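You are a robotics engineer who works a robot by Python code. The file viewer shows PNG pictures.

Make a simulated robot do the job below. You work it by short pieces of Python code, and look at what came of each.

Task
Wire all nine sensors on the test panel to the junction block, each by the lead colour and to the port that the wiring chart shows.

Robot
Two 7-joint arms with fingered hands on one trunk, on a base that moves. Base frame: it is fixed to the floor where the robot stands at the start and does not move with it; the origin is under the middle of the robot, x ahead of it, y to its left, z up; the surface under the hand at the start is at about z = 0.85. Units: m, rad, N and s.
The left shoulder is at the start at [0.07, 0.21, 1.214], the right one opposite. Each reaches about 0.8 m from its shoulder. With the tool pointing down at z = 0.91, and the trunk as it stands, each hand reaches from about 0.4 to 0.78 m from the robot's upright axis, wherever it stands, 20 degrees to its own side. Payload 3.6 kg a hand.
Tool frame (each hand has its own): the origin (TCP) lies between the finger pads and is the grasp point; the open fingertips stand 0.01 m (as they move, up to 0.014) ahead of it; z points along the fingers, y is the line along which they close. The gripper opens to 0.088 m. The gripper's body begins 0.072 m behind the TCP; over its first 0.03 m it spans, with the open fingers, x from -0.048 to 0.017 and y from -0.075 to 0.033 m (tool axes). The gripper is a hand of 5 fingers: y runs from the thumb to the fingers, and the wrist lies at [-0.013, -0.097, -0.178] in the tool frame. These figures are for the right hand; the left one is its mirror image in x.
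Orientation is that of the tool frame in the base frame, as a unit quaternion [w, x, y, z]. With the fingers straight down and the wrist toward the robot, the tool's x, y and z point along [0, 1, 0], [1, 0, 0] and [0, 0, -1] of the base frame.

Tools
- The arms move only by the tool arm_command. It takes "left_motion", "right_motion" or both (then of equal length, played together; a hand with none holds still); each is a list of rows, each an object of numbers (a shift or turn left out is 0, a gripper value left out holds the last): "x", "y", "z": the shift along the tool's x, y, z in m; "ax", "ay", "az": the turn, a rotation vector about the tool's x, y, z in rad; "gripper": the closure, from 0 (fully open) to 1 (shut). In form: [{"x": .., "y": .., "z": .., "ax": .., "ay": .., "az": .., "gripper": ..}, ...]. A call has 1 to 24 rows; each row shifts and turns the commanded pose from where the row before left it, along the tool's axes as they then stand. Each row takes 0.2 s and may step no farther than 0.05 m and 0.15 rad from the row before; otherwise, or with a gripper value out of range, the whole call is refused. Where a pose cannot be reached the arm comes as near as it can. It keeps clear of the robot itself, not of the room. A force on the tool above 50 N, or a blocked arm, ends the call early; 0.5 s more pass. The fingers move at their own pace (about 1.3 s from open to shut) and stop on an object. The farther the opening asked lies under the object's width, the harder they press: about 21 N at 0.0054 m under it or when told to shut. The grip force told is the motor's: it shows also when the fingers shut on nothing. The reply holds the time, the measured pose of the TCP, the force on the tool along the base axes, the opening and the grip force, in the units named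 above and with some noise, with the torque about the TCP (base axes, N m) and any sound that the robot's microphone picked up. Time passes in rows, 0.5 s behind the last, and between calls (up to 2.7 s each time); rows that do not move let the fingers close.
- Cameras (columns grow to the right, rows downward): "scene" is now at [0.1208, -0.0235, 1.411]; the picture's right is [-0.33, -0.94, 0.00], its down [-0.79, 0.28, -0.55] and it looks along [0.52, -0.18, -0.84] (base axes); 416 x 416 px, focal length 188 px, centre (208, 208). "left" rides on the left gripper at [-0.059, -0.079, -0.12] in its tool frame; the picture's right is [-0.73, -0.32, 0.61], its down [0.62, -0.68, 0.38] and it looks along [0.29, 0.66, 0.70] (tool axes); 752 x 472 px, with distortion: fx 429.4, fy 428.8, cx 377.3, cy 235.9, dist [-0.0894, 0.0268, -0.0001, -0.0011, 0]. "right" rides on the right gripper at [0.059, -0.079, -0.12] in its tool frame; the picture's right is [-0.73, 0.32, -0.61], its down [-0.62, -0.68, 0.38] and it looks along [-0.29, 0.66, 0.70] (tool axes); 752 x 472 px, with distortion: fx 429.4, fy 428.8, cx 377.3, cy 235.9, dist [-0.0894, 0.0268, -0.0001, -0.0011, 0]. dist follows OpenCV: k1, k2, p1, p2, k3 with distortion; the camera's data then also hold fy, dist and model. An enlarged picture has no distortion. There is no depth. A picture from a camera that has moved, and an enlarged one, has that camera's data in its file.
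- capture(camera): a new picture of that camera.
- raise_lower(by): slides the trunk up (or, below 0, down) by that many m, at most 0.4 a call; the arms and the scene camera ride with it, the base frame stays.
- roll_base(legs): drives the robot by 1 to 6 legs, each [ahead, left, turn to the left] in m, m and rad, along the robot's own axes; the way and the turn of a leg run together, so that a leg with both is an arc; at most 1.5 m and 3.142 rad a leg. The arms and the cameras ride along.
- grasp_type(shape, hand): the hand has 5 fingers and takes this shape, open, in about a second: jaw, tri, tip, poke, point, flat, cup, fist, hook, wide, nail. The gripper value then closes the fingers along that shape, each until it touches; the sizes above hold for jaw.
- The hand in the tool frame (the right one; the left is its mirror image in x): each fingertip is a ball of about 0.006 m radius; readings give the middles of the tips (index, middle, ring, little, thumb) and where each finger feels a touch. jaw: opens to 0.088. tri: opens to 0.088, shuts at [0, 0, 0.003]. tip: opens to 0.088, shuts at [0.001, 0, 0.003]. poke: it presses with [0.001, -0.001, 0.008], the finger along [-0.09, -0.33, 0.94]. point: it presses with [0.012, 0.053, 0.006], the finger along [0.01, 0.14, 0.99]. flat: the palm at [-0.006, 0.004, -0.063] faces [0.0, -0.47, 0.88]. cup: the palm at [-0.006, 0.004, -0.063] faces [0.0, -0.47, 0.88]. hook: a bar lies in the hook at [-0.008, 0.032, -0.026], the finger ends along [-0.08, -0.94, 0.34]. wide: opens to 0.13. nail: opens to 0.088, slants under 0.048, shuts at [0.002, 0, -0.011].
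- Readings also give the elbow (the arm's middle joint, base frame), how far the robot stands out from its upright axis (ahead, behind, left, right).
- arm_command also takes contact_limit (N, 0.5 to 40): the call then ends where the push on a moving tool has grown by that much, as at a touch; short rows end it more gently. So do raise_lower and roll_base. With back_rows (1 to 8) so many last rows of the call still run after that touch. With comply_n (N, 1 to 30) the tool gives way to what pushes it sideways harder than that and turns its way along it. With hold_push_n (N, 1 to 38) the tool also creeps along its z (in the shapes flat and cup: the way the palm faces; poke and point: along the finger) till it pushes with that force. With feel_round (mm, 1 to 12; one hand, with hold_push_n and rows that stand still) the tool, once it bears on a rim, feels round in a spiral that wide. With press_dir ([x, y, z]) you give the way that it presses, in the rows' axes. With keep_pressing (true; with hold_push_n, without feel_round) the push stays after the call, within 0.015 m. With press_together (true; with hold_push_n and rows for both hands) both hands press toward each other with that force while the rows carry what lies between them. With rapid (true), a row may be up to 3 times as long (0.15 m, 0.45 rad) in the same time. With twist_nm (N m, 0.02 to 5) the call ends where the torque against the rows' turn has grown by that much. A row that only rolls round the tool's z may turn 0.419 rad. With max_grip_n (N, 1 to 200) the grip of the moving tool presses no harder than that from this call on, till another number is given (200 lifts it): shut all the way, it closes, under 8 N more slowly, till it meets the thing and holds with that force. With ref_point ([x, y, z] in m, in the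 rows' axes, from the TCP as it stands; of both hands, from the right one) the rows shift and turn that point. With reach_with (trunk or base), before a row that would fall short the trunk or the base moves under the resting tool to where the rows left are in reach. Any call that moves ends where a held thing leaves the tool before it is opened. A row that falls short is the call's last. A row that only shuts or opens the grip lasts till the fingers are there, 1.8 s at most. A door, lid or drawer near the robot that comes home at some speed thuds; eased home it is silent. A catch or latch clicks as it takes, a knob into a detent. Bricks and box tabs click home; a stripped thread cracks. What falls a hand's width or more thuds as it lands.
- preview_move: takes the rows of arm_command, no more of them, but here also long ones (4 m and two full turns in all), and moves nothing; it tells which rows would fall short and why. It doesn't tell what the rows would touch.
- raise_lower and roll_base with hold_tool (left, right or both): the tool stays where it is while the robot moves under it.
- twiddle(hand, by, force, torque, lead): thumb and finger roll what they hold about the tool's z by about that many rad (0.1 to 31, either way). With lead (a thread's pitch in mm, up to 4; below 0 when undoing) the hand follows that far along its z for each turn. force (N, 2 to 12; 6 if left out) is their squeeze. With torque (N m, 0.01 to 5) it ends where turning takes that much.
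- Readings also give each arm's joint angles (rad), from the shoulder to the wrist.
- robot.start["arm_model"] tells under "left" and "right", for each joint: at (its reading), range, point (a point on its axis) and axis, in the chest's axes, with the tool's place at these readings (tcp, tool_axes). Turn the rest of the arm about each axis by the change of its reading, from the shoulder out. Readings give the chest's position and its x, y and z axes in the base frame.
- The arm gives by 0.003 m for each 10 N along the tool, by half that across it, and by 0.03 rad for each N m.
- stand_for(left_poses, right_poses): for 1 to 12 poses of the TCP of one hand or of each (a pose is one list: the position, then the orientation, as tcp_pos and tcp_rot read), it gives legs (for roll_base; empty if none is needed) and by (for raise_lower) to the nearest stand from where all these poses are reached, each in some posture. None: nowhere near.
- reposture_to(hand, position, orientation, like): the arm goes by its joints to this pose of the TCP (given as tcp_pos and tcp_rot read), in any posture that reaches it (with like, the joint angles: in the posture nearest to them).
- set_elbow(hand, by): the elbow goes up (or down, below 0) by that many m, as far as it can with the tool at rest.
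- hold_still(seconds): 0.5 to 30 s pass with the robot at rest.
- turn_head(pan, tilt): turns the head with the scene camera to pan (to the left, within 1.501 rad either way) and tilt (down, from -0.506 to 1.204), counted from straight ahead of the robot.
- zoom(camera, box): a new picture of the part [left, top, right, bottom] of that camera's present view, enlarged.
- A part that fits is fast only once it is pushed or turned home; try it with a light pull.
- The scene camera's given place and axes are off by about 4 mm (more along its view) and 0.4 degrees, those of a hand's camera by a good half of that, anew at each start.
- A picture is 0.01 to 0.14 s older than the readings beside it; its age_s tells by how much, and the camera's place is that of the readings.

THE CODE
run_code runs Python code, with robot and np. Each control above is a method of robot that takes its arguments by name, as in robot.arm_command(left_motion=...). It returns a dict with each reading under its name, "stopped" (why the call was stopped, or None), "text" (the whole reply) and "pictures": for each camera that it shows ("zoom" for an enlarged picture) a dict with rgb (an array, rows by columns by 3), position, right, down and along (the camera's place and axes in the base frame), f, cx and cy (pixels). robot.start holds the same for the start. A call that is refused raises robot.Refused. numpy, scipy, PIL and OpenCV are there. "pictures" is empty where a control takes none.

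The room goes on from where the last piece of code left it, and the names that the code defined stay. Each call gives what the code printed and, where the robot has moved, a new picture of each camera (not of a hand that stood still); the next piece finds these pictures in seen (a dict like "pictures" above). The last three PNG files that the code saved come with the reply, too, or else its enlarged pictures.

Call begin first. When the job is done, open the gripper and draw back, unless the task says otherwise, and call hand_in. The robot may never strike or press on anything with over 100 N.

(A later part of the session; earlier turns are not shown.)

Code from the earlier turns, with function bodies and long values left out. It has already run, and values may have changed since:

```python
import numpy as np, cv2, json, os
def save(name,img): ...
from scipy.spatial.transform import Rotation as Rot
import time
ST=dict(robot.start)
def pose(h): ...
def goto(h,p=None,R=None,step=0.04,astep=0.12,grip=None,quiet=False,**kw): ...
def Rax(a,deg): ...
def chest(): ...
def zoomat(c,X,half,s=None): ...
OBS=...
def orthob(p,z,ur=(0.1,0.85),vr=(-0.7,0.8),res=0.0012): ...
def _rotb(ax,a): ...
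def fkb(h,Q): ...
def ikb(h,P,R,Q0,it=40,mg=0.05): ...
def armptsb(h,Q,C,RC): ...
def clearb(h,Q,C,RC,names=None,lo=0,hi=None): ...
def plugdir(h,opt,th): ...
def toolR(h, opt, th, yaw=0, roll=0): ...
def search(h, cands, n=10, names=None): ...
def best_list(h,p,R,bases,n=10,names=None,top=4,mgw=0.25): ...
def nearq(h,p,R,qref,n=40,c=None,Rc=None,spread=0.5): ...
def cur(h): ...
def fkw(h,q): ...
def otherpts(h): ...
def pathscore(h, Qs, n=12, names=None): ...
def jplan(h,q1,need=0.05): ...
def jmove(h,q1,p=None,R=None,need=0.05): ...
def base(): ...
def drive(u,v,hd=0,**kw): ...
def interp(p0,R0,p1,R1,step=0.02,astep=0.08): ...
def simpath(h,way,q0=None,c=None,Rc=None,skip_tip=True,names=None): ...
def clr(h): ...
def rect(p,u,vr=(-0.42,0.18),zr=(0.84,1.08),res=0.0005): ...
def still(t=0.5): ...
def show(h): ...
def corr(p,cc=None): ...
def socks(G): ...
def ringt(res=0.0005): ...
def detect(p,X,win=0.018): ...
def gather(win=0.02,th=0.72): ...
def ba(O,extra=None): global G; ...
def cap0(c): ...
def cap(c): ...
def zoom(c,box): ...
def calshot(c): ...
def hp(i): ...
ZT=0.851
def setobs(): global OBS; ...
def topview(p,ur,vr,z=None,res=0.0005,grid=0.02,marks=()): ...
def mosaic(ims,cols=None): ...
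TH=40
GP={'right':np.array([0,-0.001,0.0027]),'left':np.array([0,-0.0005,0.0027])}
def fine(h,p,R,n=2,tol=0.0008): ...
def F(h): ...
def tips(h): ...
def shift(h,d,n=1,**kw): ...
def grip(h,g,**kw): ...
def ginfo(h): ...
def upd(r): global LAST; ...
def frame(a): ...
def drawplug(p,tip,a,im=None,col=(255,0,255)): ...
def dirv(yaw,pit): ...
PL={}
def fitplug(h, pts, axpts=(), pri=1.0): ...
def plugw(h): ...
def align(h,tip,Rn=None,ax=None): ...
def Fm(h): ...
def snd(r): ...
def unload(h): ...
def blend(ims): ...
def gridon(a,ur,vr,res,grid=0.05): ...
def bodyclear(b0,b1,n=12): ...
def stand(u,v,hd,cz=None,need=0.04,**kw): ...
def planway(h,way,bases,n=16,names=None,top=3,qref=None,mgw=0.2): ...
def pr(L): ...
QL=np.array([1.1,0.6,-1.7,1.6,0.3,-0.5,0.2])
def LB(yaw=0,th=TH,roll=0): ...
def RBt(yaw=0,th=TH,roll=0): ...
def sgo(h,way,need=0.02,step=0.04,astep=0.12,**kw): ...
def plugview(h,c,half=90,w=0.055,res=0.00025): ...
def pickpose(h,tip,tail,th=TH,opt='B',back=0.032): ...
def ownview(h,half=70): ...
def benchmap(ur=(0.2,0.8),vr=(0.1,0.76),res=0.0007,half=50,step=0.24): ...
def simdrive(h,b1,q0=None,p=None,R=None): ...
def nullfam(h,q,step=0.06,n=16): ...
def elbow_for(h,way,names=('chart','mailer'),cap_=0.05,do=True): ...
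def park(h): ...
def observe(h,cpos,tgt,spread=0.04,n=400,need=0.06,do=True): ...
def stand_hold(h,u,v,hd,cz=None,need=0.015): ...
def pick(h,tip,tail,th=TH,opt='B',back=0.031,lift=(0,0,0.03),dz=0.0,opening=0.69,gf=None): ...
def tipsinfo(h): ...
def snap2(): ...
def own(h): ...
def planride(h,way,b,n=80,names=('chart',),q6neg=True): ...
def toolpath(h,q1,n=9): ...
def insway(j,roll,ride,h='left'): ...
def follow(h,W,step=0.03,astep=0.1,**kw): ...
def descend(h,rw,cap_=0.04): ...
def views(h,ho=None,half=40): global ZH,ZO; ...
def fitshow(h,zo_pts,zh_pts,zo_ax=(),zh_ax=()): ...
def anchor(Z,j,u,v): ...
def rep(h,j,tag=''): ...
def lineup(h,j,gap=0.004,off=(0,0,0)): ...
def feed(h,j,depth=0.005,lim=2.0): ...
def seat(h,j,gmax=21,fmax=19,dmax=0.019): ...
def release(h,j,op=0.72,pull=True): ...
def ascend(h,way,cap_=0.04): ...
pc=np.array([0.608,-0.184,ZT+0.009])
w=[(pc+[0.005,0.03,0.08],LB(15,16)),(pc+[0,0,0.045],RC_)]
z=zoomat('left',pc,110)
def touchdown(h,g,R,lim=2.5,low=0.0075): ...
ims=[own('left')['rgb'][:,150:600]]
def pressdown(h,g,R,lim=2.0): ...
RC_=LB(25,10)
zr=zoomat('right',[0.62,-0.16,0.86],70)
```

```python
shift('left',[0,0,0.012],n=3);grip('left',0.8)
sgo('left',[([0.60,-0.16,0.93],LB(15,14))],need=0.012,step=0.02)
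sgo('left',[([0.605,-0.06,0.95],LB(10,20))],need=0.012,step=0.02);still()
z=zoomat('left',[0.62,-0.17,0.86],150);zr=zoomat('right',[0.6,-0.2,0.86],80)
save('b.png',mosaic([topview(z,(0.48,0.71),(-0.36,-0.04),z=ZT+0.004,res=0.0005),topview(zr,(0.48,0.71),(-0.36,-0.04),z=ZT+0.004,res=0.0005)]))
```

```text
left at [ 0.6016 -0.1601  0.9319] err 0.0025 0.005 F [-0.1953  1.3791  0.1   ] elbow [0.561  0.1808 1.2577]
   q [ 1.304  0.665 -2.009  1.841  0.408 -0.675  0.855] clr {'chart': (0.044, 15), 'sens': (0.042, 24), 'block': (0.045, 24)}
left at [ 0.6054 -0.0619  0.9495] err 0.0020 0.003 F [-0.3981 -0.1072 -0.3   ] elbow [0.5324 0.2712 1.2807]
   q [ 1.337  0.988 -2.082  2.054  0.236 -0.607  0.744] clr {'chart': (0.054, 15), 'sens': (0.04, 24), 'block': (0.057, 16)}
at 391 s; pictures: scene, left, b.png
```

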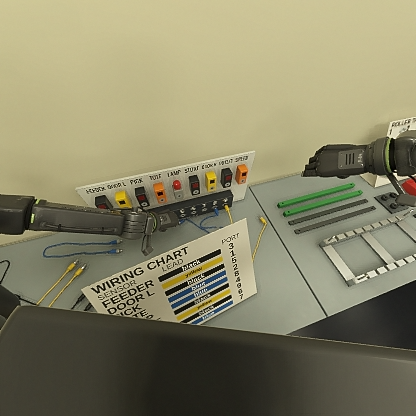

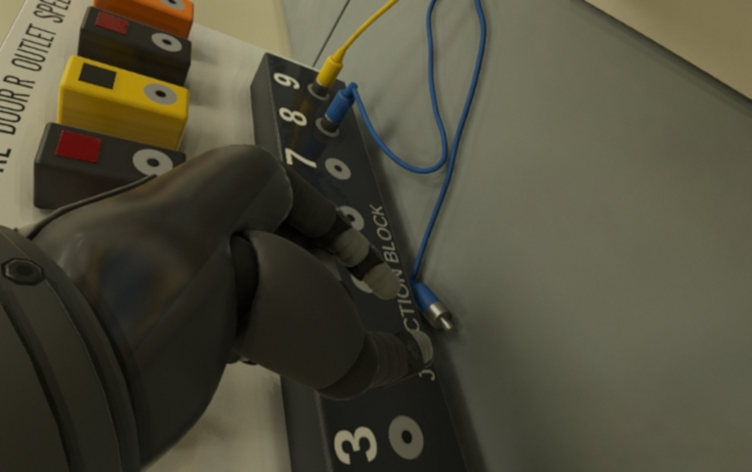

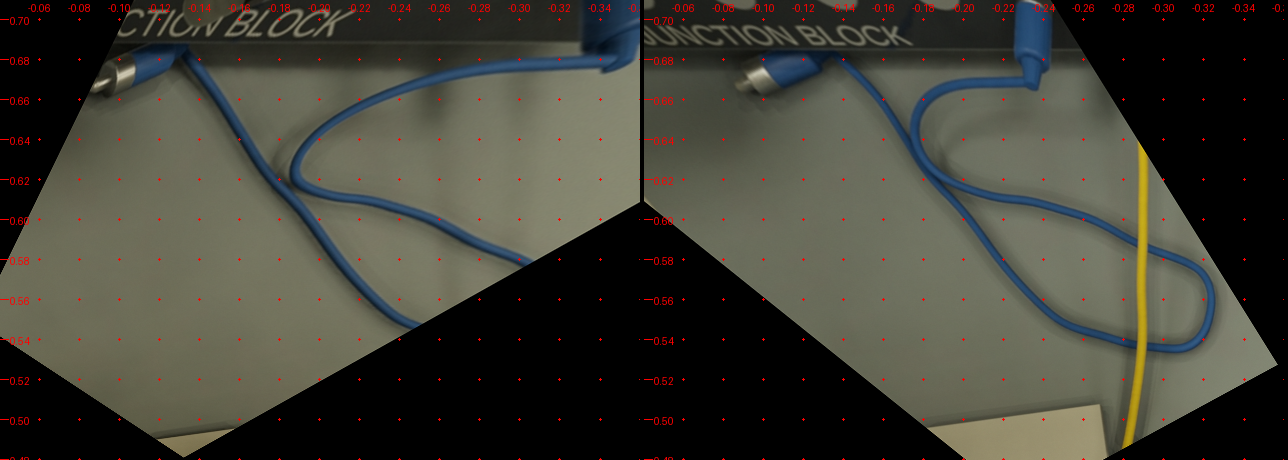

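```python
def drag(h,g0,R0,g1,R1,n=4):
    pressdown(h,np.array(g0),R0)
    off=np.array(ST[h+'_fingertips'])[[0,4]].mean(0)
    rv=Rot.from_matrix(R0.T@R1).as_rotvec();z=(pose(h)[0]+pose(h)[1]@off)[2]
    for t in np.linspace(0,1,n+1)[1:]:
        R=R0@Rot.from_rotvec(rv*t).as_matrix();g=np.array(g0)+(np.array(g1)-g0)*t
        p0,Rn=pose(h);fz=Fm(h)[2];zc=(p0+Rn@off)[2]+float(np.clip((fz-2)*0.0003,-0.0007,0.001))
        r=goto(h,np.r_[g,zc]-R@off,R,step=0.005,astep=0.03,quiet=True);still();tipsinfo(h)
        if abs(Fm(h)).max()>8: break
    show(h)
R0=LB(12,24);R1=LB(5,4)
print(simpath('left',[([0.629,-0.17,0.9],R0),([0.629,-0.17,0.861],R0),([0.556,-0.178,0.861],R1)],names=['chart','sens','block','plate']))
sgo('left',[([0.622,-0.165,0.905],R0)],need=0.012,step=0.02)
upd(robot.arm_command(left_motion=[{'gripper':1.0},{},{}],max_grip_n=3))
drag('left',(0.630,-0.1705),R0,(0.556,-0.178),R1,5)
shift('left',[0,0,0.012],n=3);grip('left',0.72)
sgo('left',[([0.585,-0.14,0.92],LB(10,10))],need=0.012,step=0.02)
sgo('left',[([0.6,-0.06,0.95],LB(10,18))],need=0.012,step=0.02);still()
z=zoomat('left',[0.62,-0.17,0.86],150);zr=zoomat('right',[0.6,-0.2,0.86],80)
save('b.png',mosaic([topview(z,(0.48,0.71),(-0.36,-0.04),z=ZT+0.007,res=0.0005),topview(zr,(0.48,0.71),(-0.36,-0.04),z=ZT+0.007,res=0.0005)]))
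```

```text
{'err': np.float64(0.0001), 'mg': 0.44, 'cl': {'chart': 0.05, 'sens': 0.037, 'block': 0.016, 'plate': 0.051}, 'q': array([ 1.229 ,  0.5178, -2.1306,  1.6015,  0.4906, -0.3349,  0.8018]), 'mincl': 0.016}
left at [ 0.6203 -0.1625  0.9061] err 0.0032 0.007 F [ 0.2819 -0.3009 -0.1   ] elbow [0.5574 0.1652 1.236 ]
   q [ 1.218  0.607 -2.005  1.745  0.195 -0.724  0.862] clr {'bench': (0.05, 16), 'chart': (0.046, 14), 'sens': (0.042, 26), 'block': (0.026, 24)}
STOPPED: stopped in row 10 (left hand): the force on the tool changed by as much as was asked; the commanded pose now lies on the row's line, as far along as the tool got
w 0.0000 gf 3.0 idx [ 0.6265 -0.1725  0.8585] th [ 0.6281 -0.1657  0.8605] touch [None, None] F [0.9 0.3 3.9]
w 0.0000 gf 2.7 idx [ 0.6165 -0.1744  0.8579] th [ 0.6184 -0.1676  0.8597] touch [None, None] F [1.5 0.2 2.9]
w 0.0000 gf 2.6 idx [ 0.5983 -0.1777  0.8577] th [ 0.6006 -0.1709  0.8593] touch [None, None] F [ 1.  -0.   2.6]
w 0.0000 gf 2.9 idx [ 0.5841 -0.1798  0.8576] th [ 0.5866 -0.1731  0.859 ] touch [None, None] F [ 0.7 -0.4  2.8]
w 0.0000 gf 2.6 idx [ 0.5688 -0.1789  0.8584] th [ 0.5715 -0.1722  0.8594] touch [None, None] F [0.1 0.  0.1]
w 0.0000 gf 2.9 idx [ 0.5554 -0.1815  0.859 ] th [ 0.5584 -0.175   0.8598] touch [None, None] F [ 0.1 -0.   0.2]
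   q [ 1.229  0.525 -2.121  1.614  0.508 -0.344  0.782] clr {'bench': (0.006, 16), 'chart': (0.057, 13), 'plate': (0.036, 16), 'block': (0.07, 24)}
left at [ 0.5847 -0.1398  0.9184] err 0.0016 0.005 F [-0.0874 -0.0486  0.3   ] elbow [0.5594 0.1928 1.2674]
   q [ 1.326  0.712 -2.089  1.848  0.428 -0.515  0.82 ] clr {'bench': (0.062, 17), 'chart': (0.052, 31), 'sens': (0.056, 26), 'block': (0.05, 24)}
left at [ 0.6006 -0.0583  0.951 ] err 0.0021 0.003 F [ 0.2918 -0.5243  0.9   ] elbow [0.532  0.27   1.2907]
   q [ 1.372  0.993 -2.119  2.058  0.265 -0.572  0.754] clr {'chart': (0.053, 31), 'sens': (0.043, 24), 'block': (0.062, 16)}
at 416 s; pictures: scene, left, b.png
```

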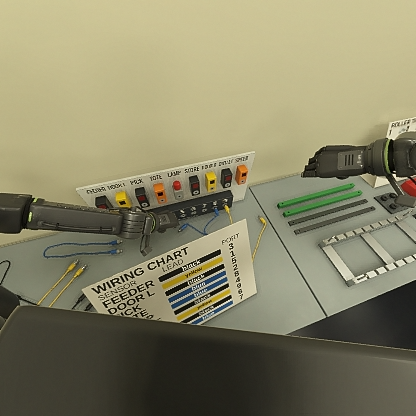

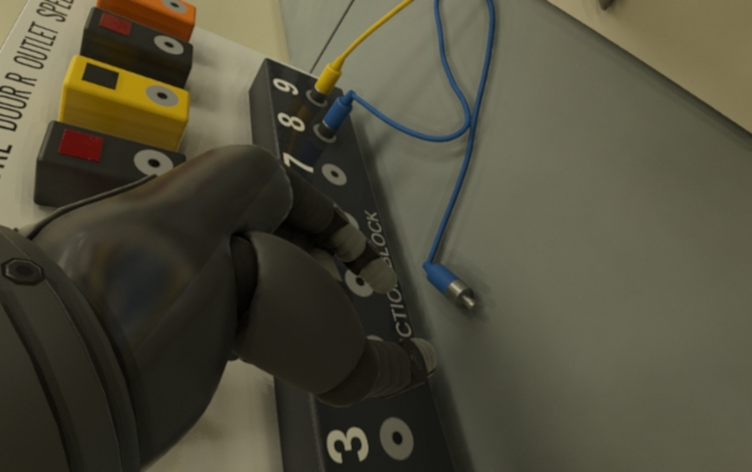

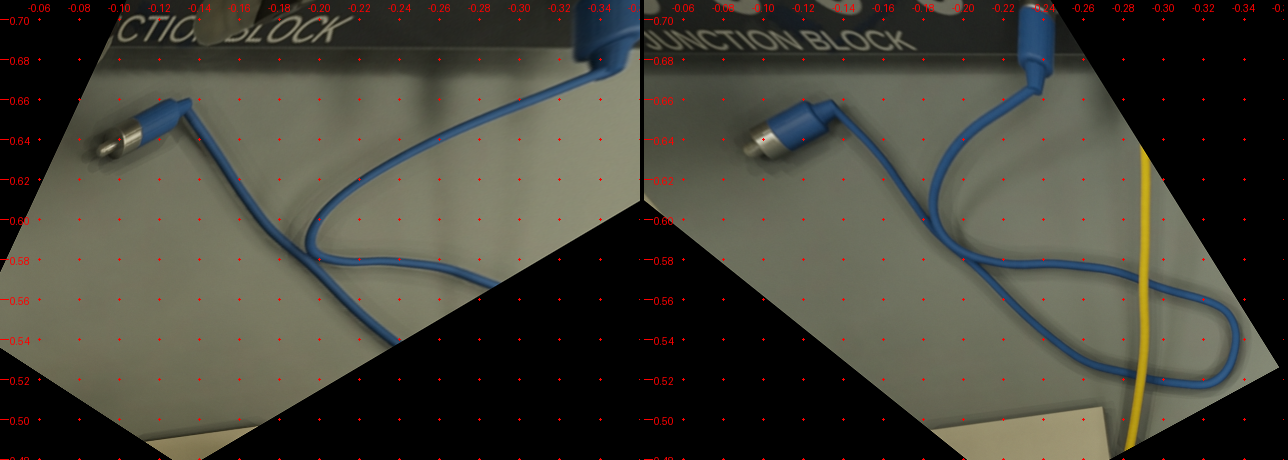

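```python
R0=LB(15,22);R1=LB(8,4)
print(simpath('left',[([0.627,-0.158,0.9],R0),([0.627,-0.158,0.861],R0),([0.562,-0.212,0.861],R1)],names=['chart','sens','block','plate']))
sgo('left',[([0.62,-0.155,0.905],R0)],need=0.012,step=0.02)
upd(robot.arm_command(left_motion=[{'gripper':1.0},{},{}],max_grip_n=3))
drag('left',(0.628,-0.1565),R0,(0.562,-0.212),R1,5)
def lookgap(pz=(0.6,-0.06,0.95),vr=(-0.36,-0.04)):
    sgo('left',[(list(pz),LB(10,18))],need=0.012,step=0.02);still()
    z=zoomat('left',[0.62,-0.17,0.86],150);zr=zoomat('right',[0.6,-0.2,0.86],80)
    save('b.png',mosaic([topview(z,(0.48,0.71),vr,z=ZT+0.007,res=0.0005),topview(zr,(0.48,0.71),vr,z=ZT+0.007,res=0.0005)]))
shift('left',[0,0,0.012],n=3);grip('left',0.72)
sgo('left',[([0.585,-0.16,0.92],LB(10,10))],need=0.012,step=0.02)
lookgap((0.6,-0.09,0.95))
```

```text
{'err': np.float64(0.0001), 'mg': 0.45, 'cl': {'chart': 0.051, 'sens': 0.035, 'block': 0.016, 'plate': 0.052}, 'q': array([ 1.2176,  0.4163, -2.1112,  1.5036,  0.524 , -0.3626,  0.8482]), 'mincl': 0.016}
left at [ 0.6211 -0.1555  0.9057] err 0.0014 0.007 F [-0.9521  0.2712 -0.5   ] elbow [0.5529 0.1701 1.2347]
   q [ 1.215  0.627 -1.997  1.761  0.209 -0.745  0.901] clr {'bench': (0.049, 17), 'chart': (0.047, 14), 'panel': (0.068, 24), 'sens': (0.039, 26), 'block': (0.024, 24)}
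STOPPED: stopped in row 11 (left hand): the force on the tool changed by as much as was asked; the commanded pose now lies on the row's line, as far along as the tool got
w 0.0000 gf 3.2 idx [ 0.6278 -0.161   0.857 ] th [ 0.6263 -0.1516  0.8586] touch [None, None] F [0.4 0.5 1.2]
w 0.0000 gf 3.3 idx [ 0.616  -0.1719  0.8568] th [ 0.6147 -0.1625  0.8583] touch [None, None] F [0.7 0.8 2.2]
w 0.0000 gf 3.2 idx [ 0.6013 -0.1838  0.8571] th [ 0.6003 -0.1743  0.8585] touch [None, None] F [0.7 0.5 2.5]
w 0.0000 gf 3.5 idx [ 0.5902 -0.1949  0.857 ] th [ 0.5895 -0.1854  0.8585] touch [None, None] F [0.3 0.5 1.2]
w 0.0000 gf 3.0 idx [ 0.5769 -0.2048  0.857 ] th [ 0.5766 -0.1952  0.8583] touch [None, None] F [0.1 0.9 1.8]
w 0.0000 gf 2.7 idx [ 0.5612 -0.2167  0.8574] th [ 0.5612 -0.2071  0.8586] touch [None, None] F [0.3 0.2 1. ]
   q [ 1.22   0.428 -2.1    1.522  0.539 -0.368  0.831] clr {'bench': (0.005, 17), 'chart': (0.053, 13), 'plate': (0.036, 16), 'block': (0.064, 24)}
left at [ 0.5831 -0.1586  0.9194] err 0.0024 0.003 F [-0.6314  0.1063  1.2   ] elbow [0.565  0.174  1.2632]
   q [ 1.328  0.651 -2.087  1.812  0.436 -0.527  0.843] clr {'bench': (0.063, 17), 'chart': (0.047, 31), 'sens': (0.057, 26), 'block': (0.052, 24)}
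left at [ 0.6021 -0.0909  0.9504] err 0.0024 0.004 F [0.6116 0.3404 0.3   ] elbow [0.5456 0.2406 1.2882]
   q [ 1.386  0.885 -2.119  2.016  0.278 -0.611  0.81 ] clr {'chart': (0.05, 31), 'sens': (0.041, 24), 'block': (0.061, 16)}
at 440 s; pictures: scene, left, b.png
```

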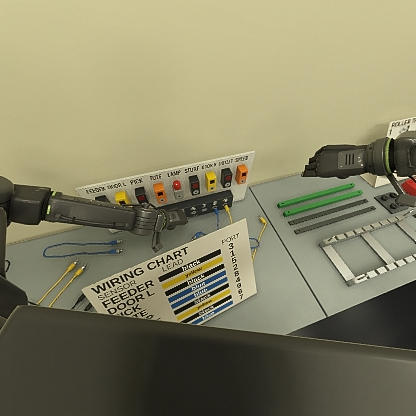

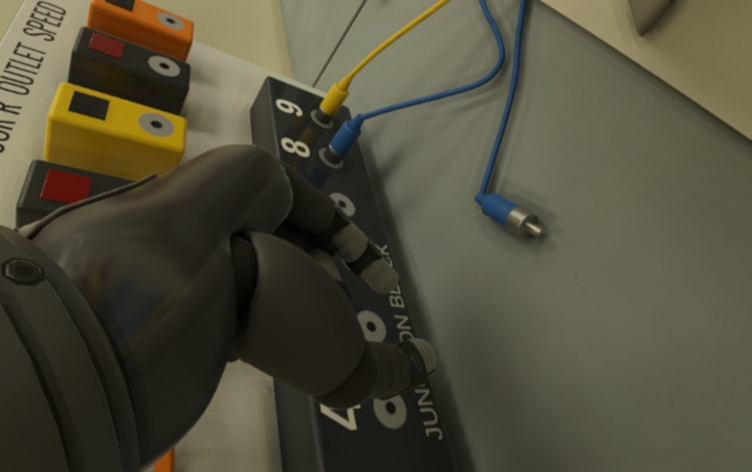

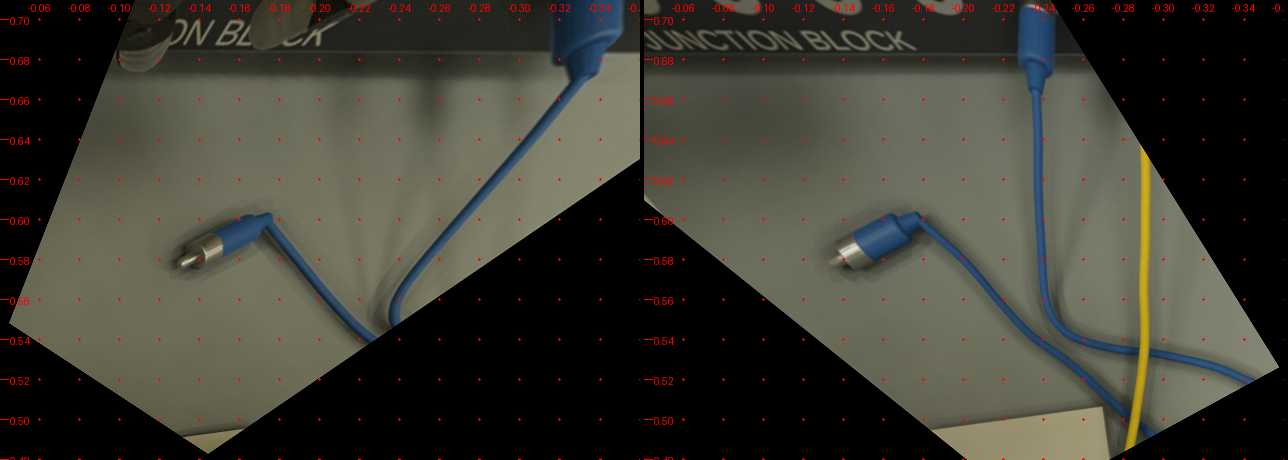

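```python
def sweep(h,pts,Rs,zc=None,step=0.006):
    off=np.array(ST[h+'_fingertips'])[[0,4]].mean(0);zc=zc or ZT+0.009
    W=[(np.r_[g,zc]-R@off,R) for g,R in zip(pts,Rs)]
    s=simpath(h,[(W[0][0]+[0,0,0.03],W[0][1])]+W,names=['chart','sens','block','panel','wall']);print(s)
    assert s['mincl']>0.01 and s['err']<0.003
    goto(h,W[0][0]+[0,0,0.03],W[0][1],step=0.02,quiet=True);fine(h,W[0][0]+[0,0,0.015],W[0][1],2,0.001)
    shift(h,W[0][0]-pose(h)[0],n=6,contact_limit=2.5);still();tipsinfo(h)
    follow(h,W[1:],step=step,astep=0.04);still();tipsinfo(h)
upd(robot.arm_command(left_motion=[{'gripper':0.97},{},{}],max_grip_n=3))
T0=np.array([0.601,-0.175]);angs=np.radians(np.linspace(160,48,8))
pts=[T0+0.039*np.array([np.cos(a),np.sin(a)]) for a in angs]
Rs=[LB(5,float(np.interp(g[0],[0.565,0.63],[5,24]))) for g in pts]
sweep('left',pts,Rs)
shift('left',[-0.002,0.004,0.02],n=3);grip('left',0.72)
lookgap((0.6,-0.09,0.95))
```

```text
{'err': np.float64(0.0001), 'mg': 0.4, 'cl': {'chart': 0.049, 'sens': 0.048, 'block': 0.019}, 'q': array([ 1.1187,  0.6198, -1.9935,  1.5886,  0.1145, -0.4941,  0.7894]), 'mincl': 0.019}
w 0.0029 gf 0.2 idx [ 0.5623 -0.1705  0.8603] th [ 0.5621 -0.1546  0.8603] touch [None, None] F [ 0.1 -0.2  0.1]
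left at [ 0.6265 -0.1458  0.8623] err 0.0019
   q [ 1.115  0.637 -1.983  1.613  0.108 -0.51   0.778] clr {'bench': (0.006, 16), 'chart': (0.067, 12), 'panel': (0.065, 24), 'sens': (0.051, 30), 'block': (0.019, 24)}
w 0.0029 gf 0.0 idx [ 0.627  -0.1521  0.8596] th [ 0.6268 -0.1361  0.8599] touch [None, None] F [-0.2  0.3 -0.2]
left at [ 0.5996 -0.0913  0.9509] err 0.0016 0.006 F [ 0.4567 -0.2036  0.1   ] elbow [0.5432 0.2464 1.2771]
   q [ 1.34   0.902 -2.056  2.018  0.325 -0.621  0.738] clr {'chart': (0.048, 31), 'sens': (0.043, 24), 'block': (0.063, 24)}
at 455 s; pictures: scene, b.png
```

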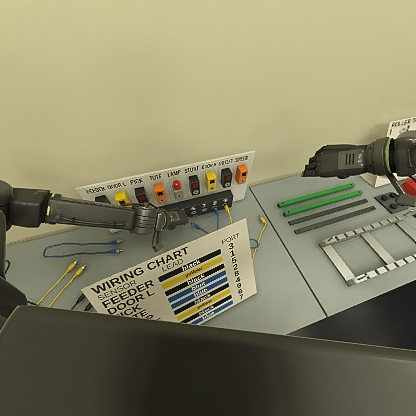

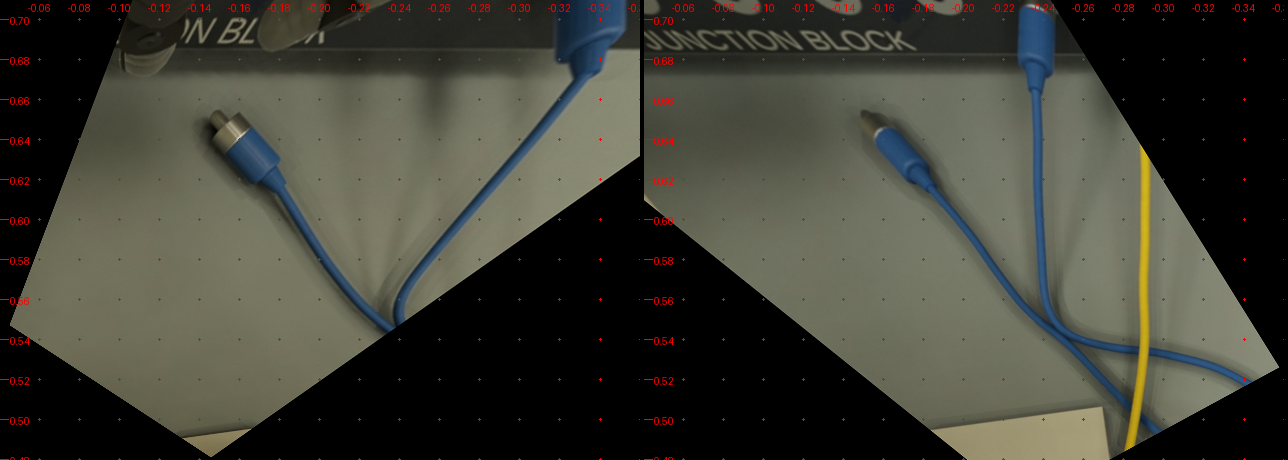

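```python
upd(robot.arm_command(left_motion=[{'gripper':0.97},{},{}],max_grip_n=3))
T0=np.array([0.616,-0.182]);angs=np.radians(np.linspace(85,22,6))
pts=[T0+0.035*np.array([np.cos(a),np.sin(a)])+[0,0.008] for a in angs]
Rs=[LB(0,float(np.interp(g[0],[0.62,0.648],[24,38]))) for g in pts]
sweep('left',pts,Rs)
shift('left',[-0.004,0.006,0.02],n=3);grip('left',0.69)
sgo('left',[([0.63,-0.165,0.92],LB(0,38))],need=0.012,step=0.02);still()
save('a.png',plugview('left',[0.635,-0.18,ZT],110,0.05))
```

```text
{'err': np.float64(0.0), 'mg': 0.51, 'cl': {'chart': 0.052, 'sens': 0.043, 'block': 0.014}, 'q': array([ 1.0006,  0.5946, -1.888 ,  1.5429, -0.1894, -0.586 ,  0.7445]), 'mincl': 0.014}
w 0.0026 gf 0.0 idx [ 0.6191 -0.1467  0.8606] th [ 0.62   -0.1307  0.8609] touch [None, None] F [0.5 0.1 0.2]
left at [ 0.648  -0.1604  0.8625] err 0.0012
   q [ 1.002  0.602 -1.89   1.553 -0.197 -0.593  0.754] clr {'bench': (0.006, 17), 'chart': (0.056, 11), 'plate': (0.051, 31), 'panel': (0.059, 24), 'sens': (0.058, 30), 'block': (0.013, 24)}
w 0.0026 gf 0.1 idx [ 0.6487 -0.1673  0.8595] th [ 0.6501 -0.153   0.8601] touch [None, None] F [-0.2 -0.2  0.5]
left at [ 0.63   -0.165   0.9203] err 0.0003 0.005 F [0.2135 0.2333 0.1   ] elbow [0.5468 0.1829 1.2223]
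   q [ 1.138  0.661 -1.939  1.789 -0.059 -0.726  0.682] clr {'bench': (0.064, 17), 'chart': (0.04, 14), 'sens': (0.043, 24), 'block': (0.036, 17)}
at 468 s; pictures: scene, left, a.png
```

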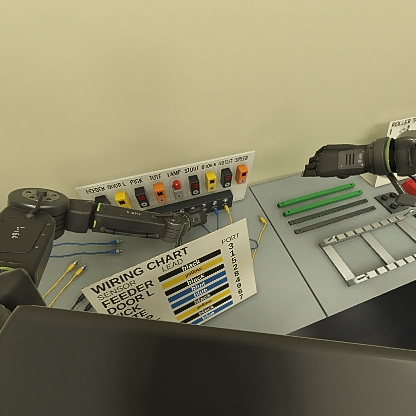

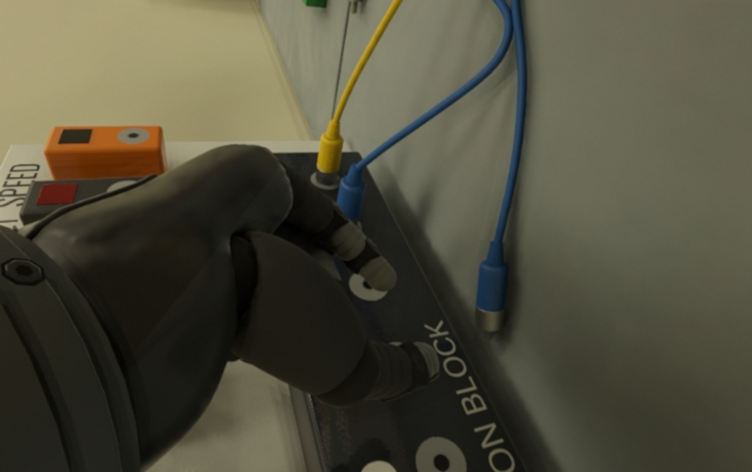

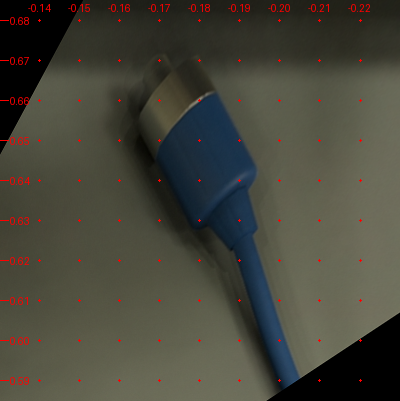

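```python
def pick2(h,tip,tail,th=TH,opt='B',back=0.031,lift=(0,0,0.02),dyaw=0,gf=7,gf2=11,opening=0.69):
    tip=np.array(tip,float);d=tip-np.array(tail);yaw=np.degrees(np.arctan2(d[1],d[0]));d/=np.linalg.norm(d)
    R=toolR(h,opt,th,yaw+dyaw);g=tip-d*back;p=np.r_[g,ZT+0.0068]-R@GP[h]
    if abs(ST[h+'_width']-0.088*(1-opening))>0.004: grip(h,opening)
    w=[(p+[0,0,0.025],R),(p,R)];dd,ok=elbow_for(h,w,cap_=0.035)
    s=simpath(h,w,names=[k for k in OBS if k not in('bench','plate','side')])
    if s['err']>0.004 or s['mincl']<0.008: raise RuntimeError('pick %s'%s)
    goto(h,p+[0,0,0.025],R,step=0.025,quiet=True)
    low=touchdown(h,g,R)
    if low>0.0085: raise RuntimeError('stopped high %.4f'%low)
    upd(robot.arm_command(**{h+'_motion':[{'gripper':1.0},{},{},{}]},max_grip_n=gf));tipsinfo(h)
    r=shift(h,[0,0,0.006],n=4);still()
    upd(robot.arm_command(**{h+'_motion':[{'gripper':1.0},{},{}]},max_grip_n=gf2))
    r=shift(h,lift,n=max(2,int(np.linalg.norm(lift)/0.008)));still();tipsinfo(h)
    a=R.T@np.r_[d,0];PL[h]=(GP[h]+a*back,a)
    T=LAST.get(h+'_touch');ok=T is not None and T[0] is not None and T[4] is not None
    print('HELD' if ok else 'NOT HELD');return ok
def place(h,g,yaw,th):
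    R=toolR(h,'B',th,0);a=R@PL[h][1];R=Rax('z',yaw-np.degrees(np.arctan2(a[1],a[0])))@R
    low=touchdown(h,np.array(g),R,lim=1.5)
    grip(h,0.72);still(1);shift(h,[0,0,0.03],n=4)
ok=pick2('left',(0.6705,-0.1695),(0.6245,-0.191),th=36,dyaw=-6,lift=(-0.004,0,0.012))
save('a.png',own('left')['rgb'][:,150:600])
```

```text
elbow: now d 0.032 mg 0.46 ok True; best dz 0.000 d 0.032 mg 0.46 ok True
STOPPED: stopped in row 11 (left hand): the force on the tool changed by as much as was asked; the commanded pose now lies on the row's line, as far along as the tool got
w 0.0273 gf 0.0 idx [ 0.6481 -0.2019  0.8567] th [ 0.6344 -0.164   0.8569] touch [None, array([ 0.6345, -0.1608,  0.8496])] F [0.1 0.4 1.4]
w 0.0048 gf 7.5 idx [ 0.645  -0.192   0.8574] th [ 0.6384 -0.1728  0.8585] touch [array([ 0.6453, -0.1907,  0.8551]), array([ 0.6395, -0.1766,  0.8591])] F [ 0.1 -0.5  2.5]
w 0.0057 gf 4.9 idx [ 0.6436 -0.1922  0.8733] th [ 0.6363 -0.1726  0.8743] touch [array([ 0.6416, -0.1888,  0.872 ]), array([ 0.6379, -0.1766,  0.8733])] F [-0.5 -0.1 -0. ]
HELD
at 479 s; pictures: scene, left, a.png
```

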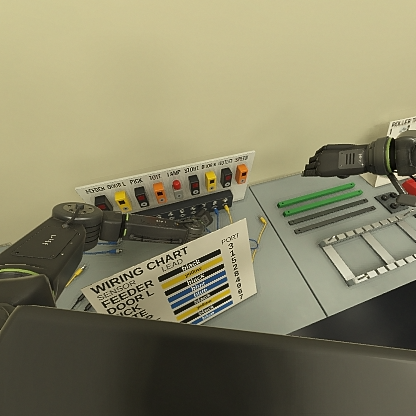

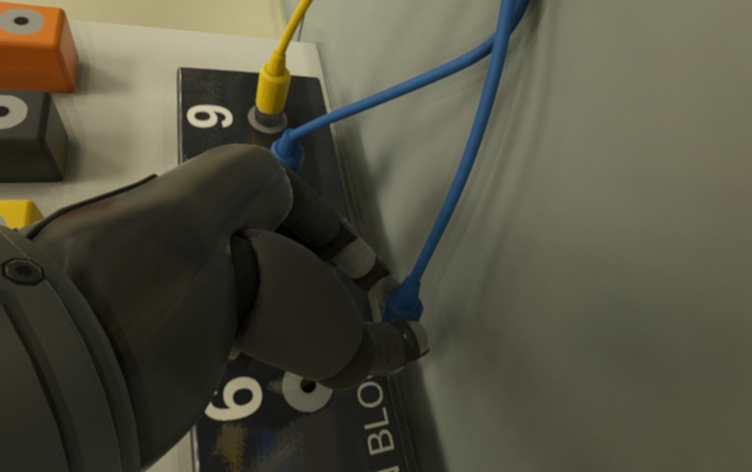

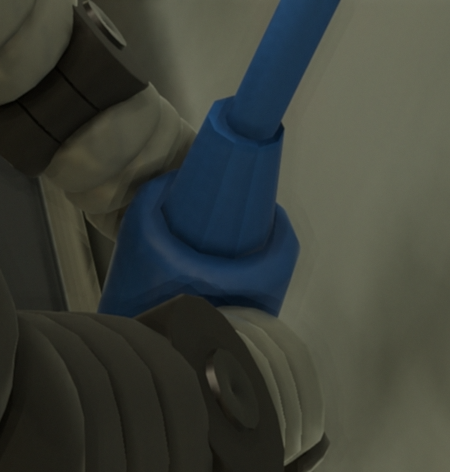

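```python
w=[([0.63,-0.12,0.88],LB(10,34)),([0.622,0.05,0.878],LB(8,34))]
print(simpath('left',w));elbow_for('left',w,cap_=0.035);sgo('left',w,need=0.012,step=0.015);still();tipsinfo('left')
place('left',(0.622,0.05),12,34)
w=[([0.612,0.06,0.94],LB(5,34))];sgo('left',w,need=0.012);still(2)
save('a.png',plugview('left',[0.625,0.04,ZT],130,0.06))
```

```text
{'err': np.float64(0.0001), 'mg': 0.49, 'cl': {'bench': 0.053, 'chart': 0.033, 'sens': 0.058, 'block': 0.023}, 'q': array([ 0.8745,  1.1898, -1.8648,  1.892 , -0.5203, -0.4787,  0.9888]), 'mincl': 0.023}
elbow: now d 0.028 mg 0.51 ok True; best dz 0.022 d 0.029 mg 0.48 ok True
left at [ 0.6281 -0.1192  0.8806] err 0.0022 0.006 F [ 0.1937  0.6801 -1.1   ] elbow [0.5303 0.2047 1.1992]
left at [0.6216 0.0484 0.8777] err 0.0016 0.005 F [-0.8837 -0.2629 -1.4   ] elbow [0.4745 0.3315 1.2438]
   q [ 0.852  1.189 -1.843  1.902 -0.511 -0.494  0.972] clr {'bench': (0.021, 17), 'chart': (0.05, 13), 'sens': (0.069, 26), 'block': (0.034, 24)}
w 0.0044 gf 4.8 idx [0.6251 0.0392 0.8747] th [0.6217 0.0593 0.8751] touch [array([0.6239, 0.0434, 0.8734]), array([0.6227, 0.0556, 0.876 ])] F [-0.6  0.2 -0.2]
STOPPED: stopped in row 9 (left hand): the force on the tool changed by as much as was asked; the commanded pose now lies on the row's line, as far along as the tool got
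w 0.0046 gf 5.3 idx [0.6231 0.0397 0.8574] th [0.6206 0.0599 0.8578] touch [array([0.6217, 0.0426, 0.8573]), array([0.6213, 0.0556, 0.8578])] F [0.3 0.1 0. ]
left at [0.611  0.059  0.9401] err 0.0014 0.009 F [ 0.1846 -0.1261  0.    ] elbow [0.4502 0.3644 1.2829]
   q [ 0.988  1.368 -1.873  2.101 -0.304 -0.424  0.74 ] clr {'chart': (0.046, 14), 'sens': (0.049, 24), 'block': (0.054, 16)}
at 497 s; pictures: scene, left, a.png
```

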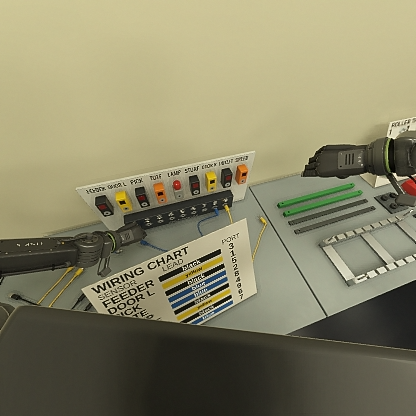

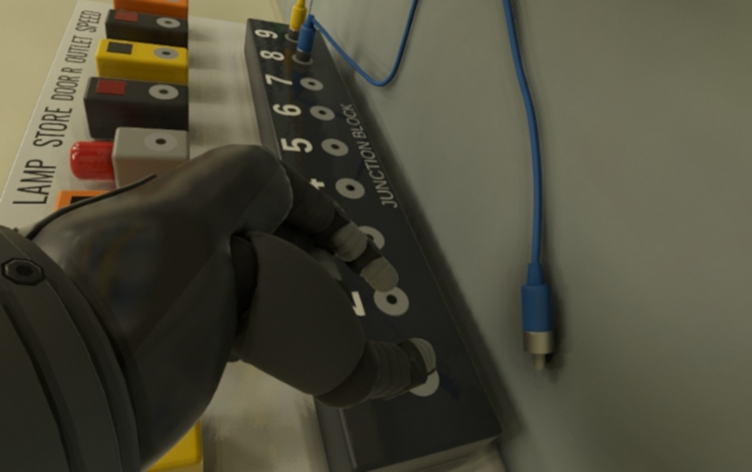

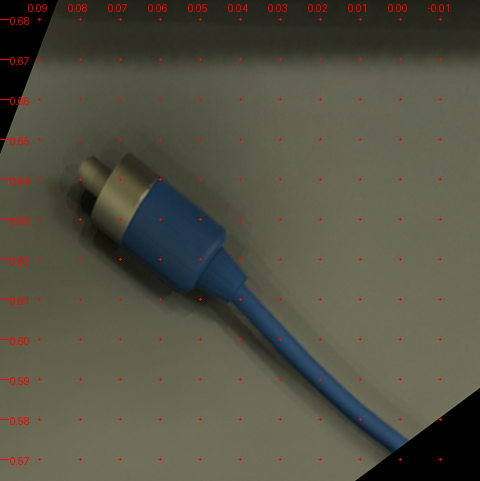

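```python
def Rgen(h,yaw,pitch,roll,th=TH,opt='B'):
    # plug direction: heading yaw, pitched up by pitch; roll about the plug axis
    return Rax('z',yaw)@Rax('y',-pitch)@toolR(h,opt,th,0,roll)
NML=['chart','wall','mailer','panel','sens','block']
t=time.time()
SAs=[(0.0,0.13,0,1.385),(-0.04,0.12,15,1.385),(0.0,0.11,30,1.385),(-0.1,0.13,0,1.385)]
for b in SAs:
  for st in[(0.40,0.30),(0.36,0.38),(0.45,0.36)]:
    out=[]
    for yw in(150,180,210,240,270):
        L=best_list('right',[st[0],st[1],1.05],Rgen('right',yw,-90,0),[b],n=30,names=NML,top=1)
        out.append('%d:%s'%(yw,'-' if not L else '%d/%.2f'%(L[0][2]*1000,L[0][3])))
    o2=[]
    for yw,pt in[(0,0),(0,45),(40,45),(0,80),(40,80)]:
        L=best_list('left',[st[0],st[1],1.56],Rgen('left',yw,pt,0),[b],n=30,names=NML,top=1)
        o2.append('%d,%d:%s'%(yw,pt,'-' if not L else '%.2f'%(L[0][3])))
    print(b,st,out,o2)
print(time.time()-t)
```

```text
(0.0, 0.13, 0, 1.385) (0.4, 0.3) ['150:-', '180:-', '210:-', '240:62/0.05', '270:30/0.51'] ['0,0:0.36', '0,45:0.08', '40,45:0.06', '0,80:-', '40,80:-']
(0.0, 0.13, 0, 1.385) (0.36, 0.38) ['150:-', '180:-', '210:-', '240:-', '270:92/0.40'] ['0,0:0.25', '0,45:0.11', '40,45:-', '0,80:-', '40,80:-']
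(0.0, 0.13, 0, 1.385) (0.45, 0.36) ['150:-', '180:-', '210:-', '240:82/0.11', '270:27/0.46'] ['0,0:0.33', '0,45:0.27', '40,45:0.13', '0,80:0.11', '40,80:-']
(-0.04, 0.12, 15, 1.385) (0.4, 0.3) ['150:-', '180:-', '210:-', '240:63/0.10', '270:29/0.51'] ['0,0:0.38', '0,45:0.34', '40,45:0.21', '0,80:0.19', '40,80:0.12']
(-0.04, 0.12, 15, 1.385) (0.36, 0.38) ['150:-', '180:-', '210:-', '240:-', '270:105/0.44'] ['0,0:0.28', '0,45:0.32', '40,45:0.14', '0,80:0.16', '40,80:-']
(-0.04, 0.12, 15, 1.385) (0.45, 0.36) ['150:-', '180:-', '210:-', '240:83/0.12', '270:36/0.44'] ['0,0:0.25', '0,45:0.56', '40,45:0.27', '0,80:0.42', '40,80:0.26']
(0.0, 0.11, 30, 1.385) (0.4, 0.3) ['150:-', '180:-', '210:-', '240:-', '270:29/0.35'] ['0,0:0.08', '0,45:0.40', '40,45:0.17', '0,80:0.27', '40,80:0.15']
(0.0, 0.11, 30, 1.385) (0.36, 0.38) ['150:-', '180:-', '210:-', '240:-', '270:103/0.05'] ['0,0:0.32', '0,45:0.37', '40,45:0.19', '0,80:0.24', '40,80:-']
(0.0, 0.11, 30, 1.385) (0.45, 0.36) ['150:-', '180:-', '210:-', '240:-', '270:24/0.44'] ['0,0:0.32', '0,45:0.64', '40,45:0.47', '0,80:0.52', '40,80:0.33']
(-0.1, 0.13, 0, 1.385) (0.4, 0.3) ['150:-', '180:-', '210:-', '240:63/0.17', '270:29/0.49'] ['0,0:0.28', '0,45:0.35', '40,45:0.18', '0,80:0.20', '40,80:0.13']
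(-0.1, 0.13, 0, 1.385) (0.36, 0.38) ['150:-', '180:-', '210:-', '240:150/0.11', '270:111/0.39'] ['0,0:0.31', '0,45:0.33', '40,45:0.15', '0,80:0.17', '40,80:-']
(-0.1, 0.13, 0, 1.385) (0.45, 0.36) ['150:-', '180:-', '210:-', '240:107/0.16', '270:42/0.31'] ['0,0:0.24', '0,45:0.57', '40,45:0.21', '0,80:0.45', '40,80:0.27']
9.224133014678955
at 497 s; pictures: none, as the robot has not moved
```

```python
SAs=[(0.0,0.13,0,1.385),(-0.04,0.12,15,1.385),(-0.1,0.13,0,1.385),(-0.08,0.12,10,1.385)]
for b in SAs:
  for st in[(0.36,0.38,1.05),(0.42,0.40,1.05),(0.38,0.33,1.12),(0.45,0.33,1.15)]:
    out=[]
    for yw in(255,270,285,300,320):
        L=best_list('right',st,Rgen('right',yw,-90,0),[b],n=30,names=NML,top=1)
        out.append('%d:%s'%(yw,'-' if not L else '%d/%.2f'%(L[0][2]*1000,L[0][3])))
    print(b,st,out,'' if not L else np.round(L[0][1],2))
pk=np.array([0.375,0.533,ZT+0.009])
for hold in[([0.42,0.38,1.56],Rgen('left',0,45,0)),([0.42,0.38,1.56],Rgen('left',10,20,0))]:
    way=[(pk+[0,0,0.07],LB(89)),(pk,LB(89)),(pk+[0,0,0.07],LB(89)),([0.43,0.45,1.15],LB(45)),([0.44,0.4,1.35],Rgen('left',10,10,0)),hold]
    pr(planway('left',way,SAs,n=60,qref=QL,top=4))
```

```text
(0.0, 0.13, 0, 1.385) (0.36, 0.38, 1.05) ['255:113/0.07', '270:86/0.29', '285:69/0.43', '300:31/0.36', '320:17/0.28'] [ 1.43 -0.12 -2.21  1.34 -2.57 -0.17 -1.12]
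(0.0, 0.13, 0, 1.385) (0.42, 0.4, 1.05) ['255:-', '270:60/0.31', '285:35/0.31', '300:18/0.31', '320:23/0.25'] [ 1.2  -0.16 -1.85  0.95  2.51 -0.45 -0.24]
(0.0, 0.13, 0, 1.385) (0.38, 0.33, 1.12) ['255:93/0.06', '270:88/0.26', '285:66/0.43', '300:51/0.62', '320:53/0.38'] [ 1.64  0.05 -2.19  1.57  0.45  0.18  2.2 ]
(0.0, 0.13, 0, 1.385) (0.45, 0.33, 1.15) ['255:95/0.10', '270:82/0.42', '285:75/0.43', '300:80/0.63', '320:103/0.53'] [ 1.37  0.13 -1.72  1.3   2.28 -0.54  0.07]
(-0.04, 0.12, 15, 1.385) (0.36, 0.38, 1.05) ['255:110/0.09', '270:91/0.37', '285:68/0.59', '300:34/0.33', '320:15/0.46'] [ 1.4   0.21 -2.11  1.43  0.34  0.1   2.16]
(-0.04, 0.12, 15, 1.385) (0.42, 0.4, 1.05) ['255:84/0.29', '270:62/0.46', '285:36/0.42', '300:19/0.46', '320:40/0.38'] [ 1.41  0.08 -2.18  1.09  0.29  0.34  2.32]
(-0.04, 0.12, 15, 1.385) (0.38, 0.33, 1.12) ['255:93/0.08', '270:88/0.25', '285:66/0.40', '300:51/0.63', '320:53/0.85'] [ 1.17  0.51 -1.55  1.66  1.67 -0.45  0.56]
(-0.04, 0.12, 15, 1.385) (0.45, 0.33, 1.15) ['255:100/0.13', '270:82/0.32', '285:70/0.49', '300:79/0.76', '320:103/0.75'] [ 1.3   0.45 -1.58  1.4   2.11 -0.55  0.19]
(-0.1, 0.13, 0, 1.385) (0.36, 0.38, 1.05) ['255:137/0.23', '270:110/0.39', '285:77/0.30', '300:39/0.33', '320:12/0.23'] [ 1.03 -0.17 -1.44  0.75  2.06 -0.73 -0.2 ]
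(-0.1, 0.13, 0, 1.385) (0.42, 0.4, 1.05) ['255:109/0.19', '270:77/0.26', '285:43/0.27', '300:21/0.17', '320:-'] 
(-0.1, 0.13, 0, 1.385) (0.38, 0.33, 1.12) ['255:93/0.29', '270:88/0.47', '285:66/0.55', '300:51/0.36', '320:53/0.42'] [ 1.03  0.02 -1.2   1.06  1.77 -0.89  0.07]
(-0.1, 0.13, 0, 1.385) (0.45, 0.33, 1.15) ['255:100/0.35', '270:82/0.50', '285:75/0.53', '300:81/0.30', '320:103/0.16'] [ 1.36 -0.24 -1.71  0.37 -0.49  1.01  2.74]
(-0.08, 0.12, 10, 1.385) (0.36, 0.38, 1.05) ['255:137/0.31', '270:97/0.48', '285:76/0.42', '300:39/0.43', '320:8/0.54'] [ 1.14  0.14 -1.68  1.15  2.18 -0.43 -0.01]
(-0.08, 0.12, 10, 1.385) (0.42, 0.4, 1.05) ['255:94/0.16', '270:71/0.15', '285:35/0.52', '300:25/0.37', '320:25/0.28'] [ 1.23 -0.12 -1.91  0.59 -0.27  0.65  2.64]
(-0.08, 0.12, 10, 1.385) (0.38, 0.33, 1.12) ['255:93/0.17', '270:88/0.44', '285:66/0.37', '300:51/0.73', '320:53/0.63'] [ 0.97  0.29 -1.18  1.39  1.63 -0.78  0.31]
(-0.08, 0.12, 10, 1.385) (0.45, 0.33, 1.15) ['255:100/0.24', '270:82/0.41', '285:75/0.78', '300:81/0.71', '320:76/0.38'] [ 1.01  0.12 -0.92  1.04  1.61 -1.03  0.1 ]
(-0.08, 0.12, 10, 1.385) [ 0.39  0.74 -0.92  1.59 -0.18 -1.11  0.59] -> [ 1.41  0.98 -0.64  1.95  1.55 -0.86 -1.32] d 0.198 mg 0.3 jump 0.13
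(-0.04, 0.12, 15, 1.385) [ 0.43  0.75 -1.06  1.67 -0.19 -1.14  0.64] -> [ 1.49  0.99 -0.73  2.02  1.6  -0.8  -1.27] d 0.198 mg 0.27 jump 0.14
(-0.1, 0.13, 0, 1.385) [ 0.1   0.74 -0.54  1.65 -0.23 -1.12  0.52] -> [ 1.2   1.07 -0.33  2.01  1.48 -1.   -1.28] d 0.198 mg 0.3 jump 0.13
(0.0, 0.13, 0, 1.385) [ 0.57  1.17 -1.54  1.94 -0.18 -1.31  1.22] -> [ 1.49  1.56 -0.63  2.28  1.78 -0.73 -1.16] d 0.198 mg 0.03 jump 0.22
(-0.08, 0.12, 10, 1.385) [ 0.9   0.84 -1.68  1.59  0.01 -1.15  1.03] -> [ 2.18  0.98 -1.45  1.75  1.83 -0.96 -1.  ] d 0.198 mg 0.27 jump 0.2
(-0.04, 0.12, 15, 1.385) [ 0.6   0.8  -1.3   1.67 -0.13 -1.16  0.79] -> [ 1.89  0.89 -1.03  1.82  1.69 -1.14 -0.92] d 0.198 mg 0.25 jump 0.16
(-0.1, 0.13, 0, 1.385) [ 1.21  0.93 -2.17  1.65  0.12 -1.16  1.38] -> [ 2.68  1.11 -2.02  1.81  1.95 -0.86 -1.01] d 0.198 mg 0.25 jump 0.23
(0.0, 0.13, 0, 1.385) [ 0.68  1.17 -1.68  1.94 -0.16 -1.32  1.27] -> [ 1.82  1.22 -0.74  2.09  1.71 -1.37 -0.75] d 0.198 mg 0.03 jump 0.21
at 497 s; pictures: none, as the robot has not moved
```

```python
w=[([0.6,-0.06,1.02],LB(-10,36)),([0.59,-0.12,1.17],LB(-15,36))];print(simpath('left',w));ascend('left',w)
stand(0.1203,-0.0409,0,1.385)
SA=(-0.05,0.11,12,1.385)
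stand(*SA);upd(robot.turn_head(pan=0.35,tilt=0.9))
pk=np.array([0.375,0.533,ZT+0.009])
way=[(pk+[0,0,0.12],LB(89)),(pk,LB(89)),(pk+[0,0,0.07],LB(89)),([0.43,0.45,1.15],LB(45)),([0.44,0.4,1.35],Rgen('left',10,10,0)),([0.43,0.37,1.6],Rgen('left',0,45,0))]
def here(): return tuple(np.r_[base(),chest()[0][2]])
L=planway('left',way,[here()],n=100,qref=QL);pr(L)
jmove('left',L[0]['q'],way[0][0],way[0][1]);sgo('left',[(pk+[0,0,0.07],LB(89))]);still()
save('a.png',plugview('left',pk,110,0.06))
```

```text
{'err': np.float64(0.0001), 'mg': 0.16, 'cl': {'chart': 0.036, 'sens': 0.051}, 'q': array([ 1.8722,  1.0477, -1.9813,  2.3506,  0.9239, -0.6705,  0.0097]), 'mincl': 0.036}
elbow: now d 0.036 mg 0.16 ok True; best dz 0.000 d 0.036 mg 0.16 ok True
left at [ 0.6007 -0.0587  1.0209] err 0.0017 0.007 F [ 0.6512 -0.5531  0.    ] elbow [0.5077 0.3152 1.3014]
   q [ 1.391  1.171 -2.011  2.253  0.244 -0.536  0.26 ] clr {'chart': (0.043, 31), 'sens': (0.064, 24)}
elbow: now d 0.037 mg 0.16 ok True; best dz 0.000 d 0.037 mg 0.16 ok True
left at [ 0.5899 -0.1214  1.1707] err 0.0016 0.004 F [-0.2621 -0.1459 -0.2   ] elbow [0.5288 0.2854 1.3865]
   q [ 1.888  1.049 -1.993  2.367  0.909 -0.679  0.037] clr {}
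base [ 0.1198 -0.0441  0.6813] chest [ 0.1245 -0.0444  1.386 ]
stand [ 0.1198 -0.0441  0.6813] 1.386 clear (0.109, 'chart')
base [-0.0535  0.1108 12.3123] chest [-0.0484  0.1124  1.3846]
stand [-0.0535  0.1108 12.3123] 1.3846 clear (0.106, 'chart')
(np.float64(-0.05351820193245284), np.float64(0.11075221018976193), np.float64(12.312336602666884), np.float64(1.3843)) [ 1.06  0.94 -1.79  1.81  0.08 -1.22  1.01] -> [ 2.2   1.09 -1.52  1.88  1.96 -0.54 -1.42] d 0.198 mg 0.19 jump 0.22
left at [0.3754 0.5318 0.9798] q [1.0, 0.972, -1.726, 1.843, 0.047, -1.234, 0.993]
left at [0.3748 0.5346 0.929 ] err 0.0019 0.009 F [-0.408   0.1162 -0.7   ] elbow [0.0926 0.5803 1.2473]
   q [ 0.908  0.887 -1.731  1.682 -0.031 -1.18   1.065] clr {}
at 512 s; pictures: scene, right, left, a.png
```

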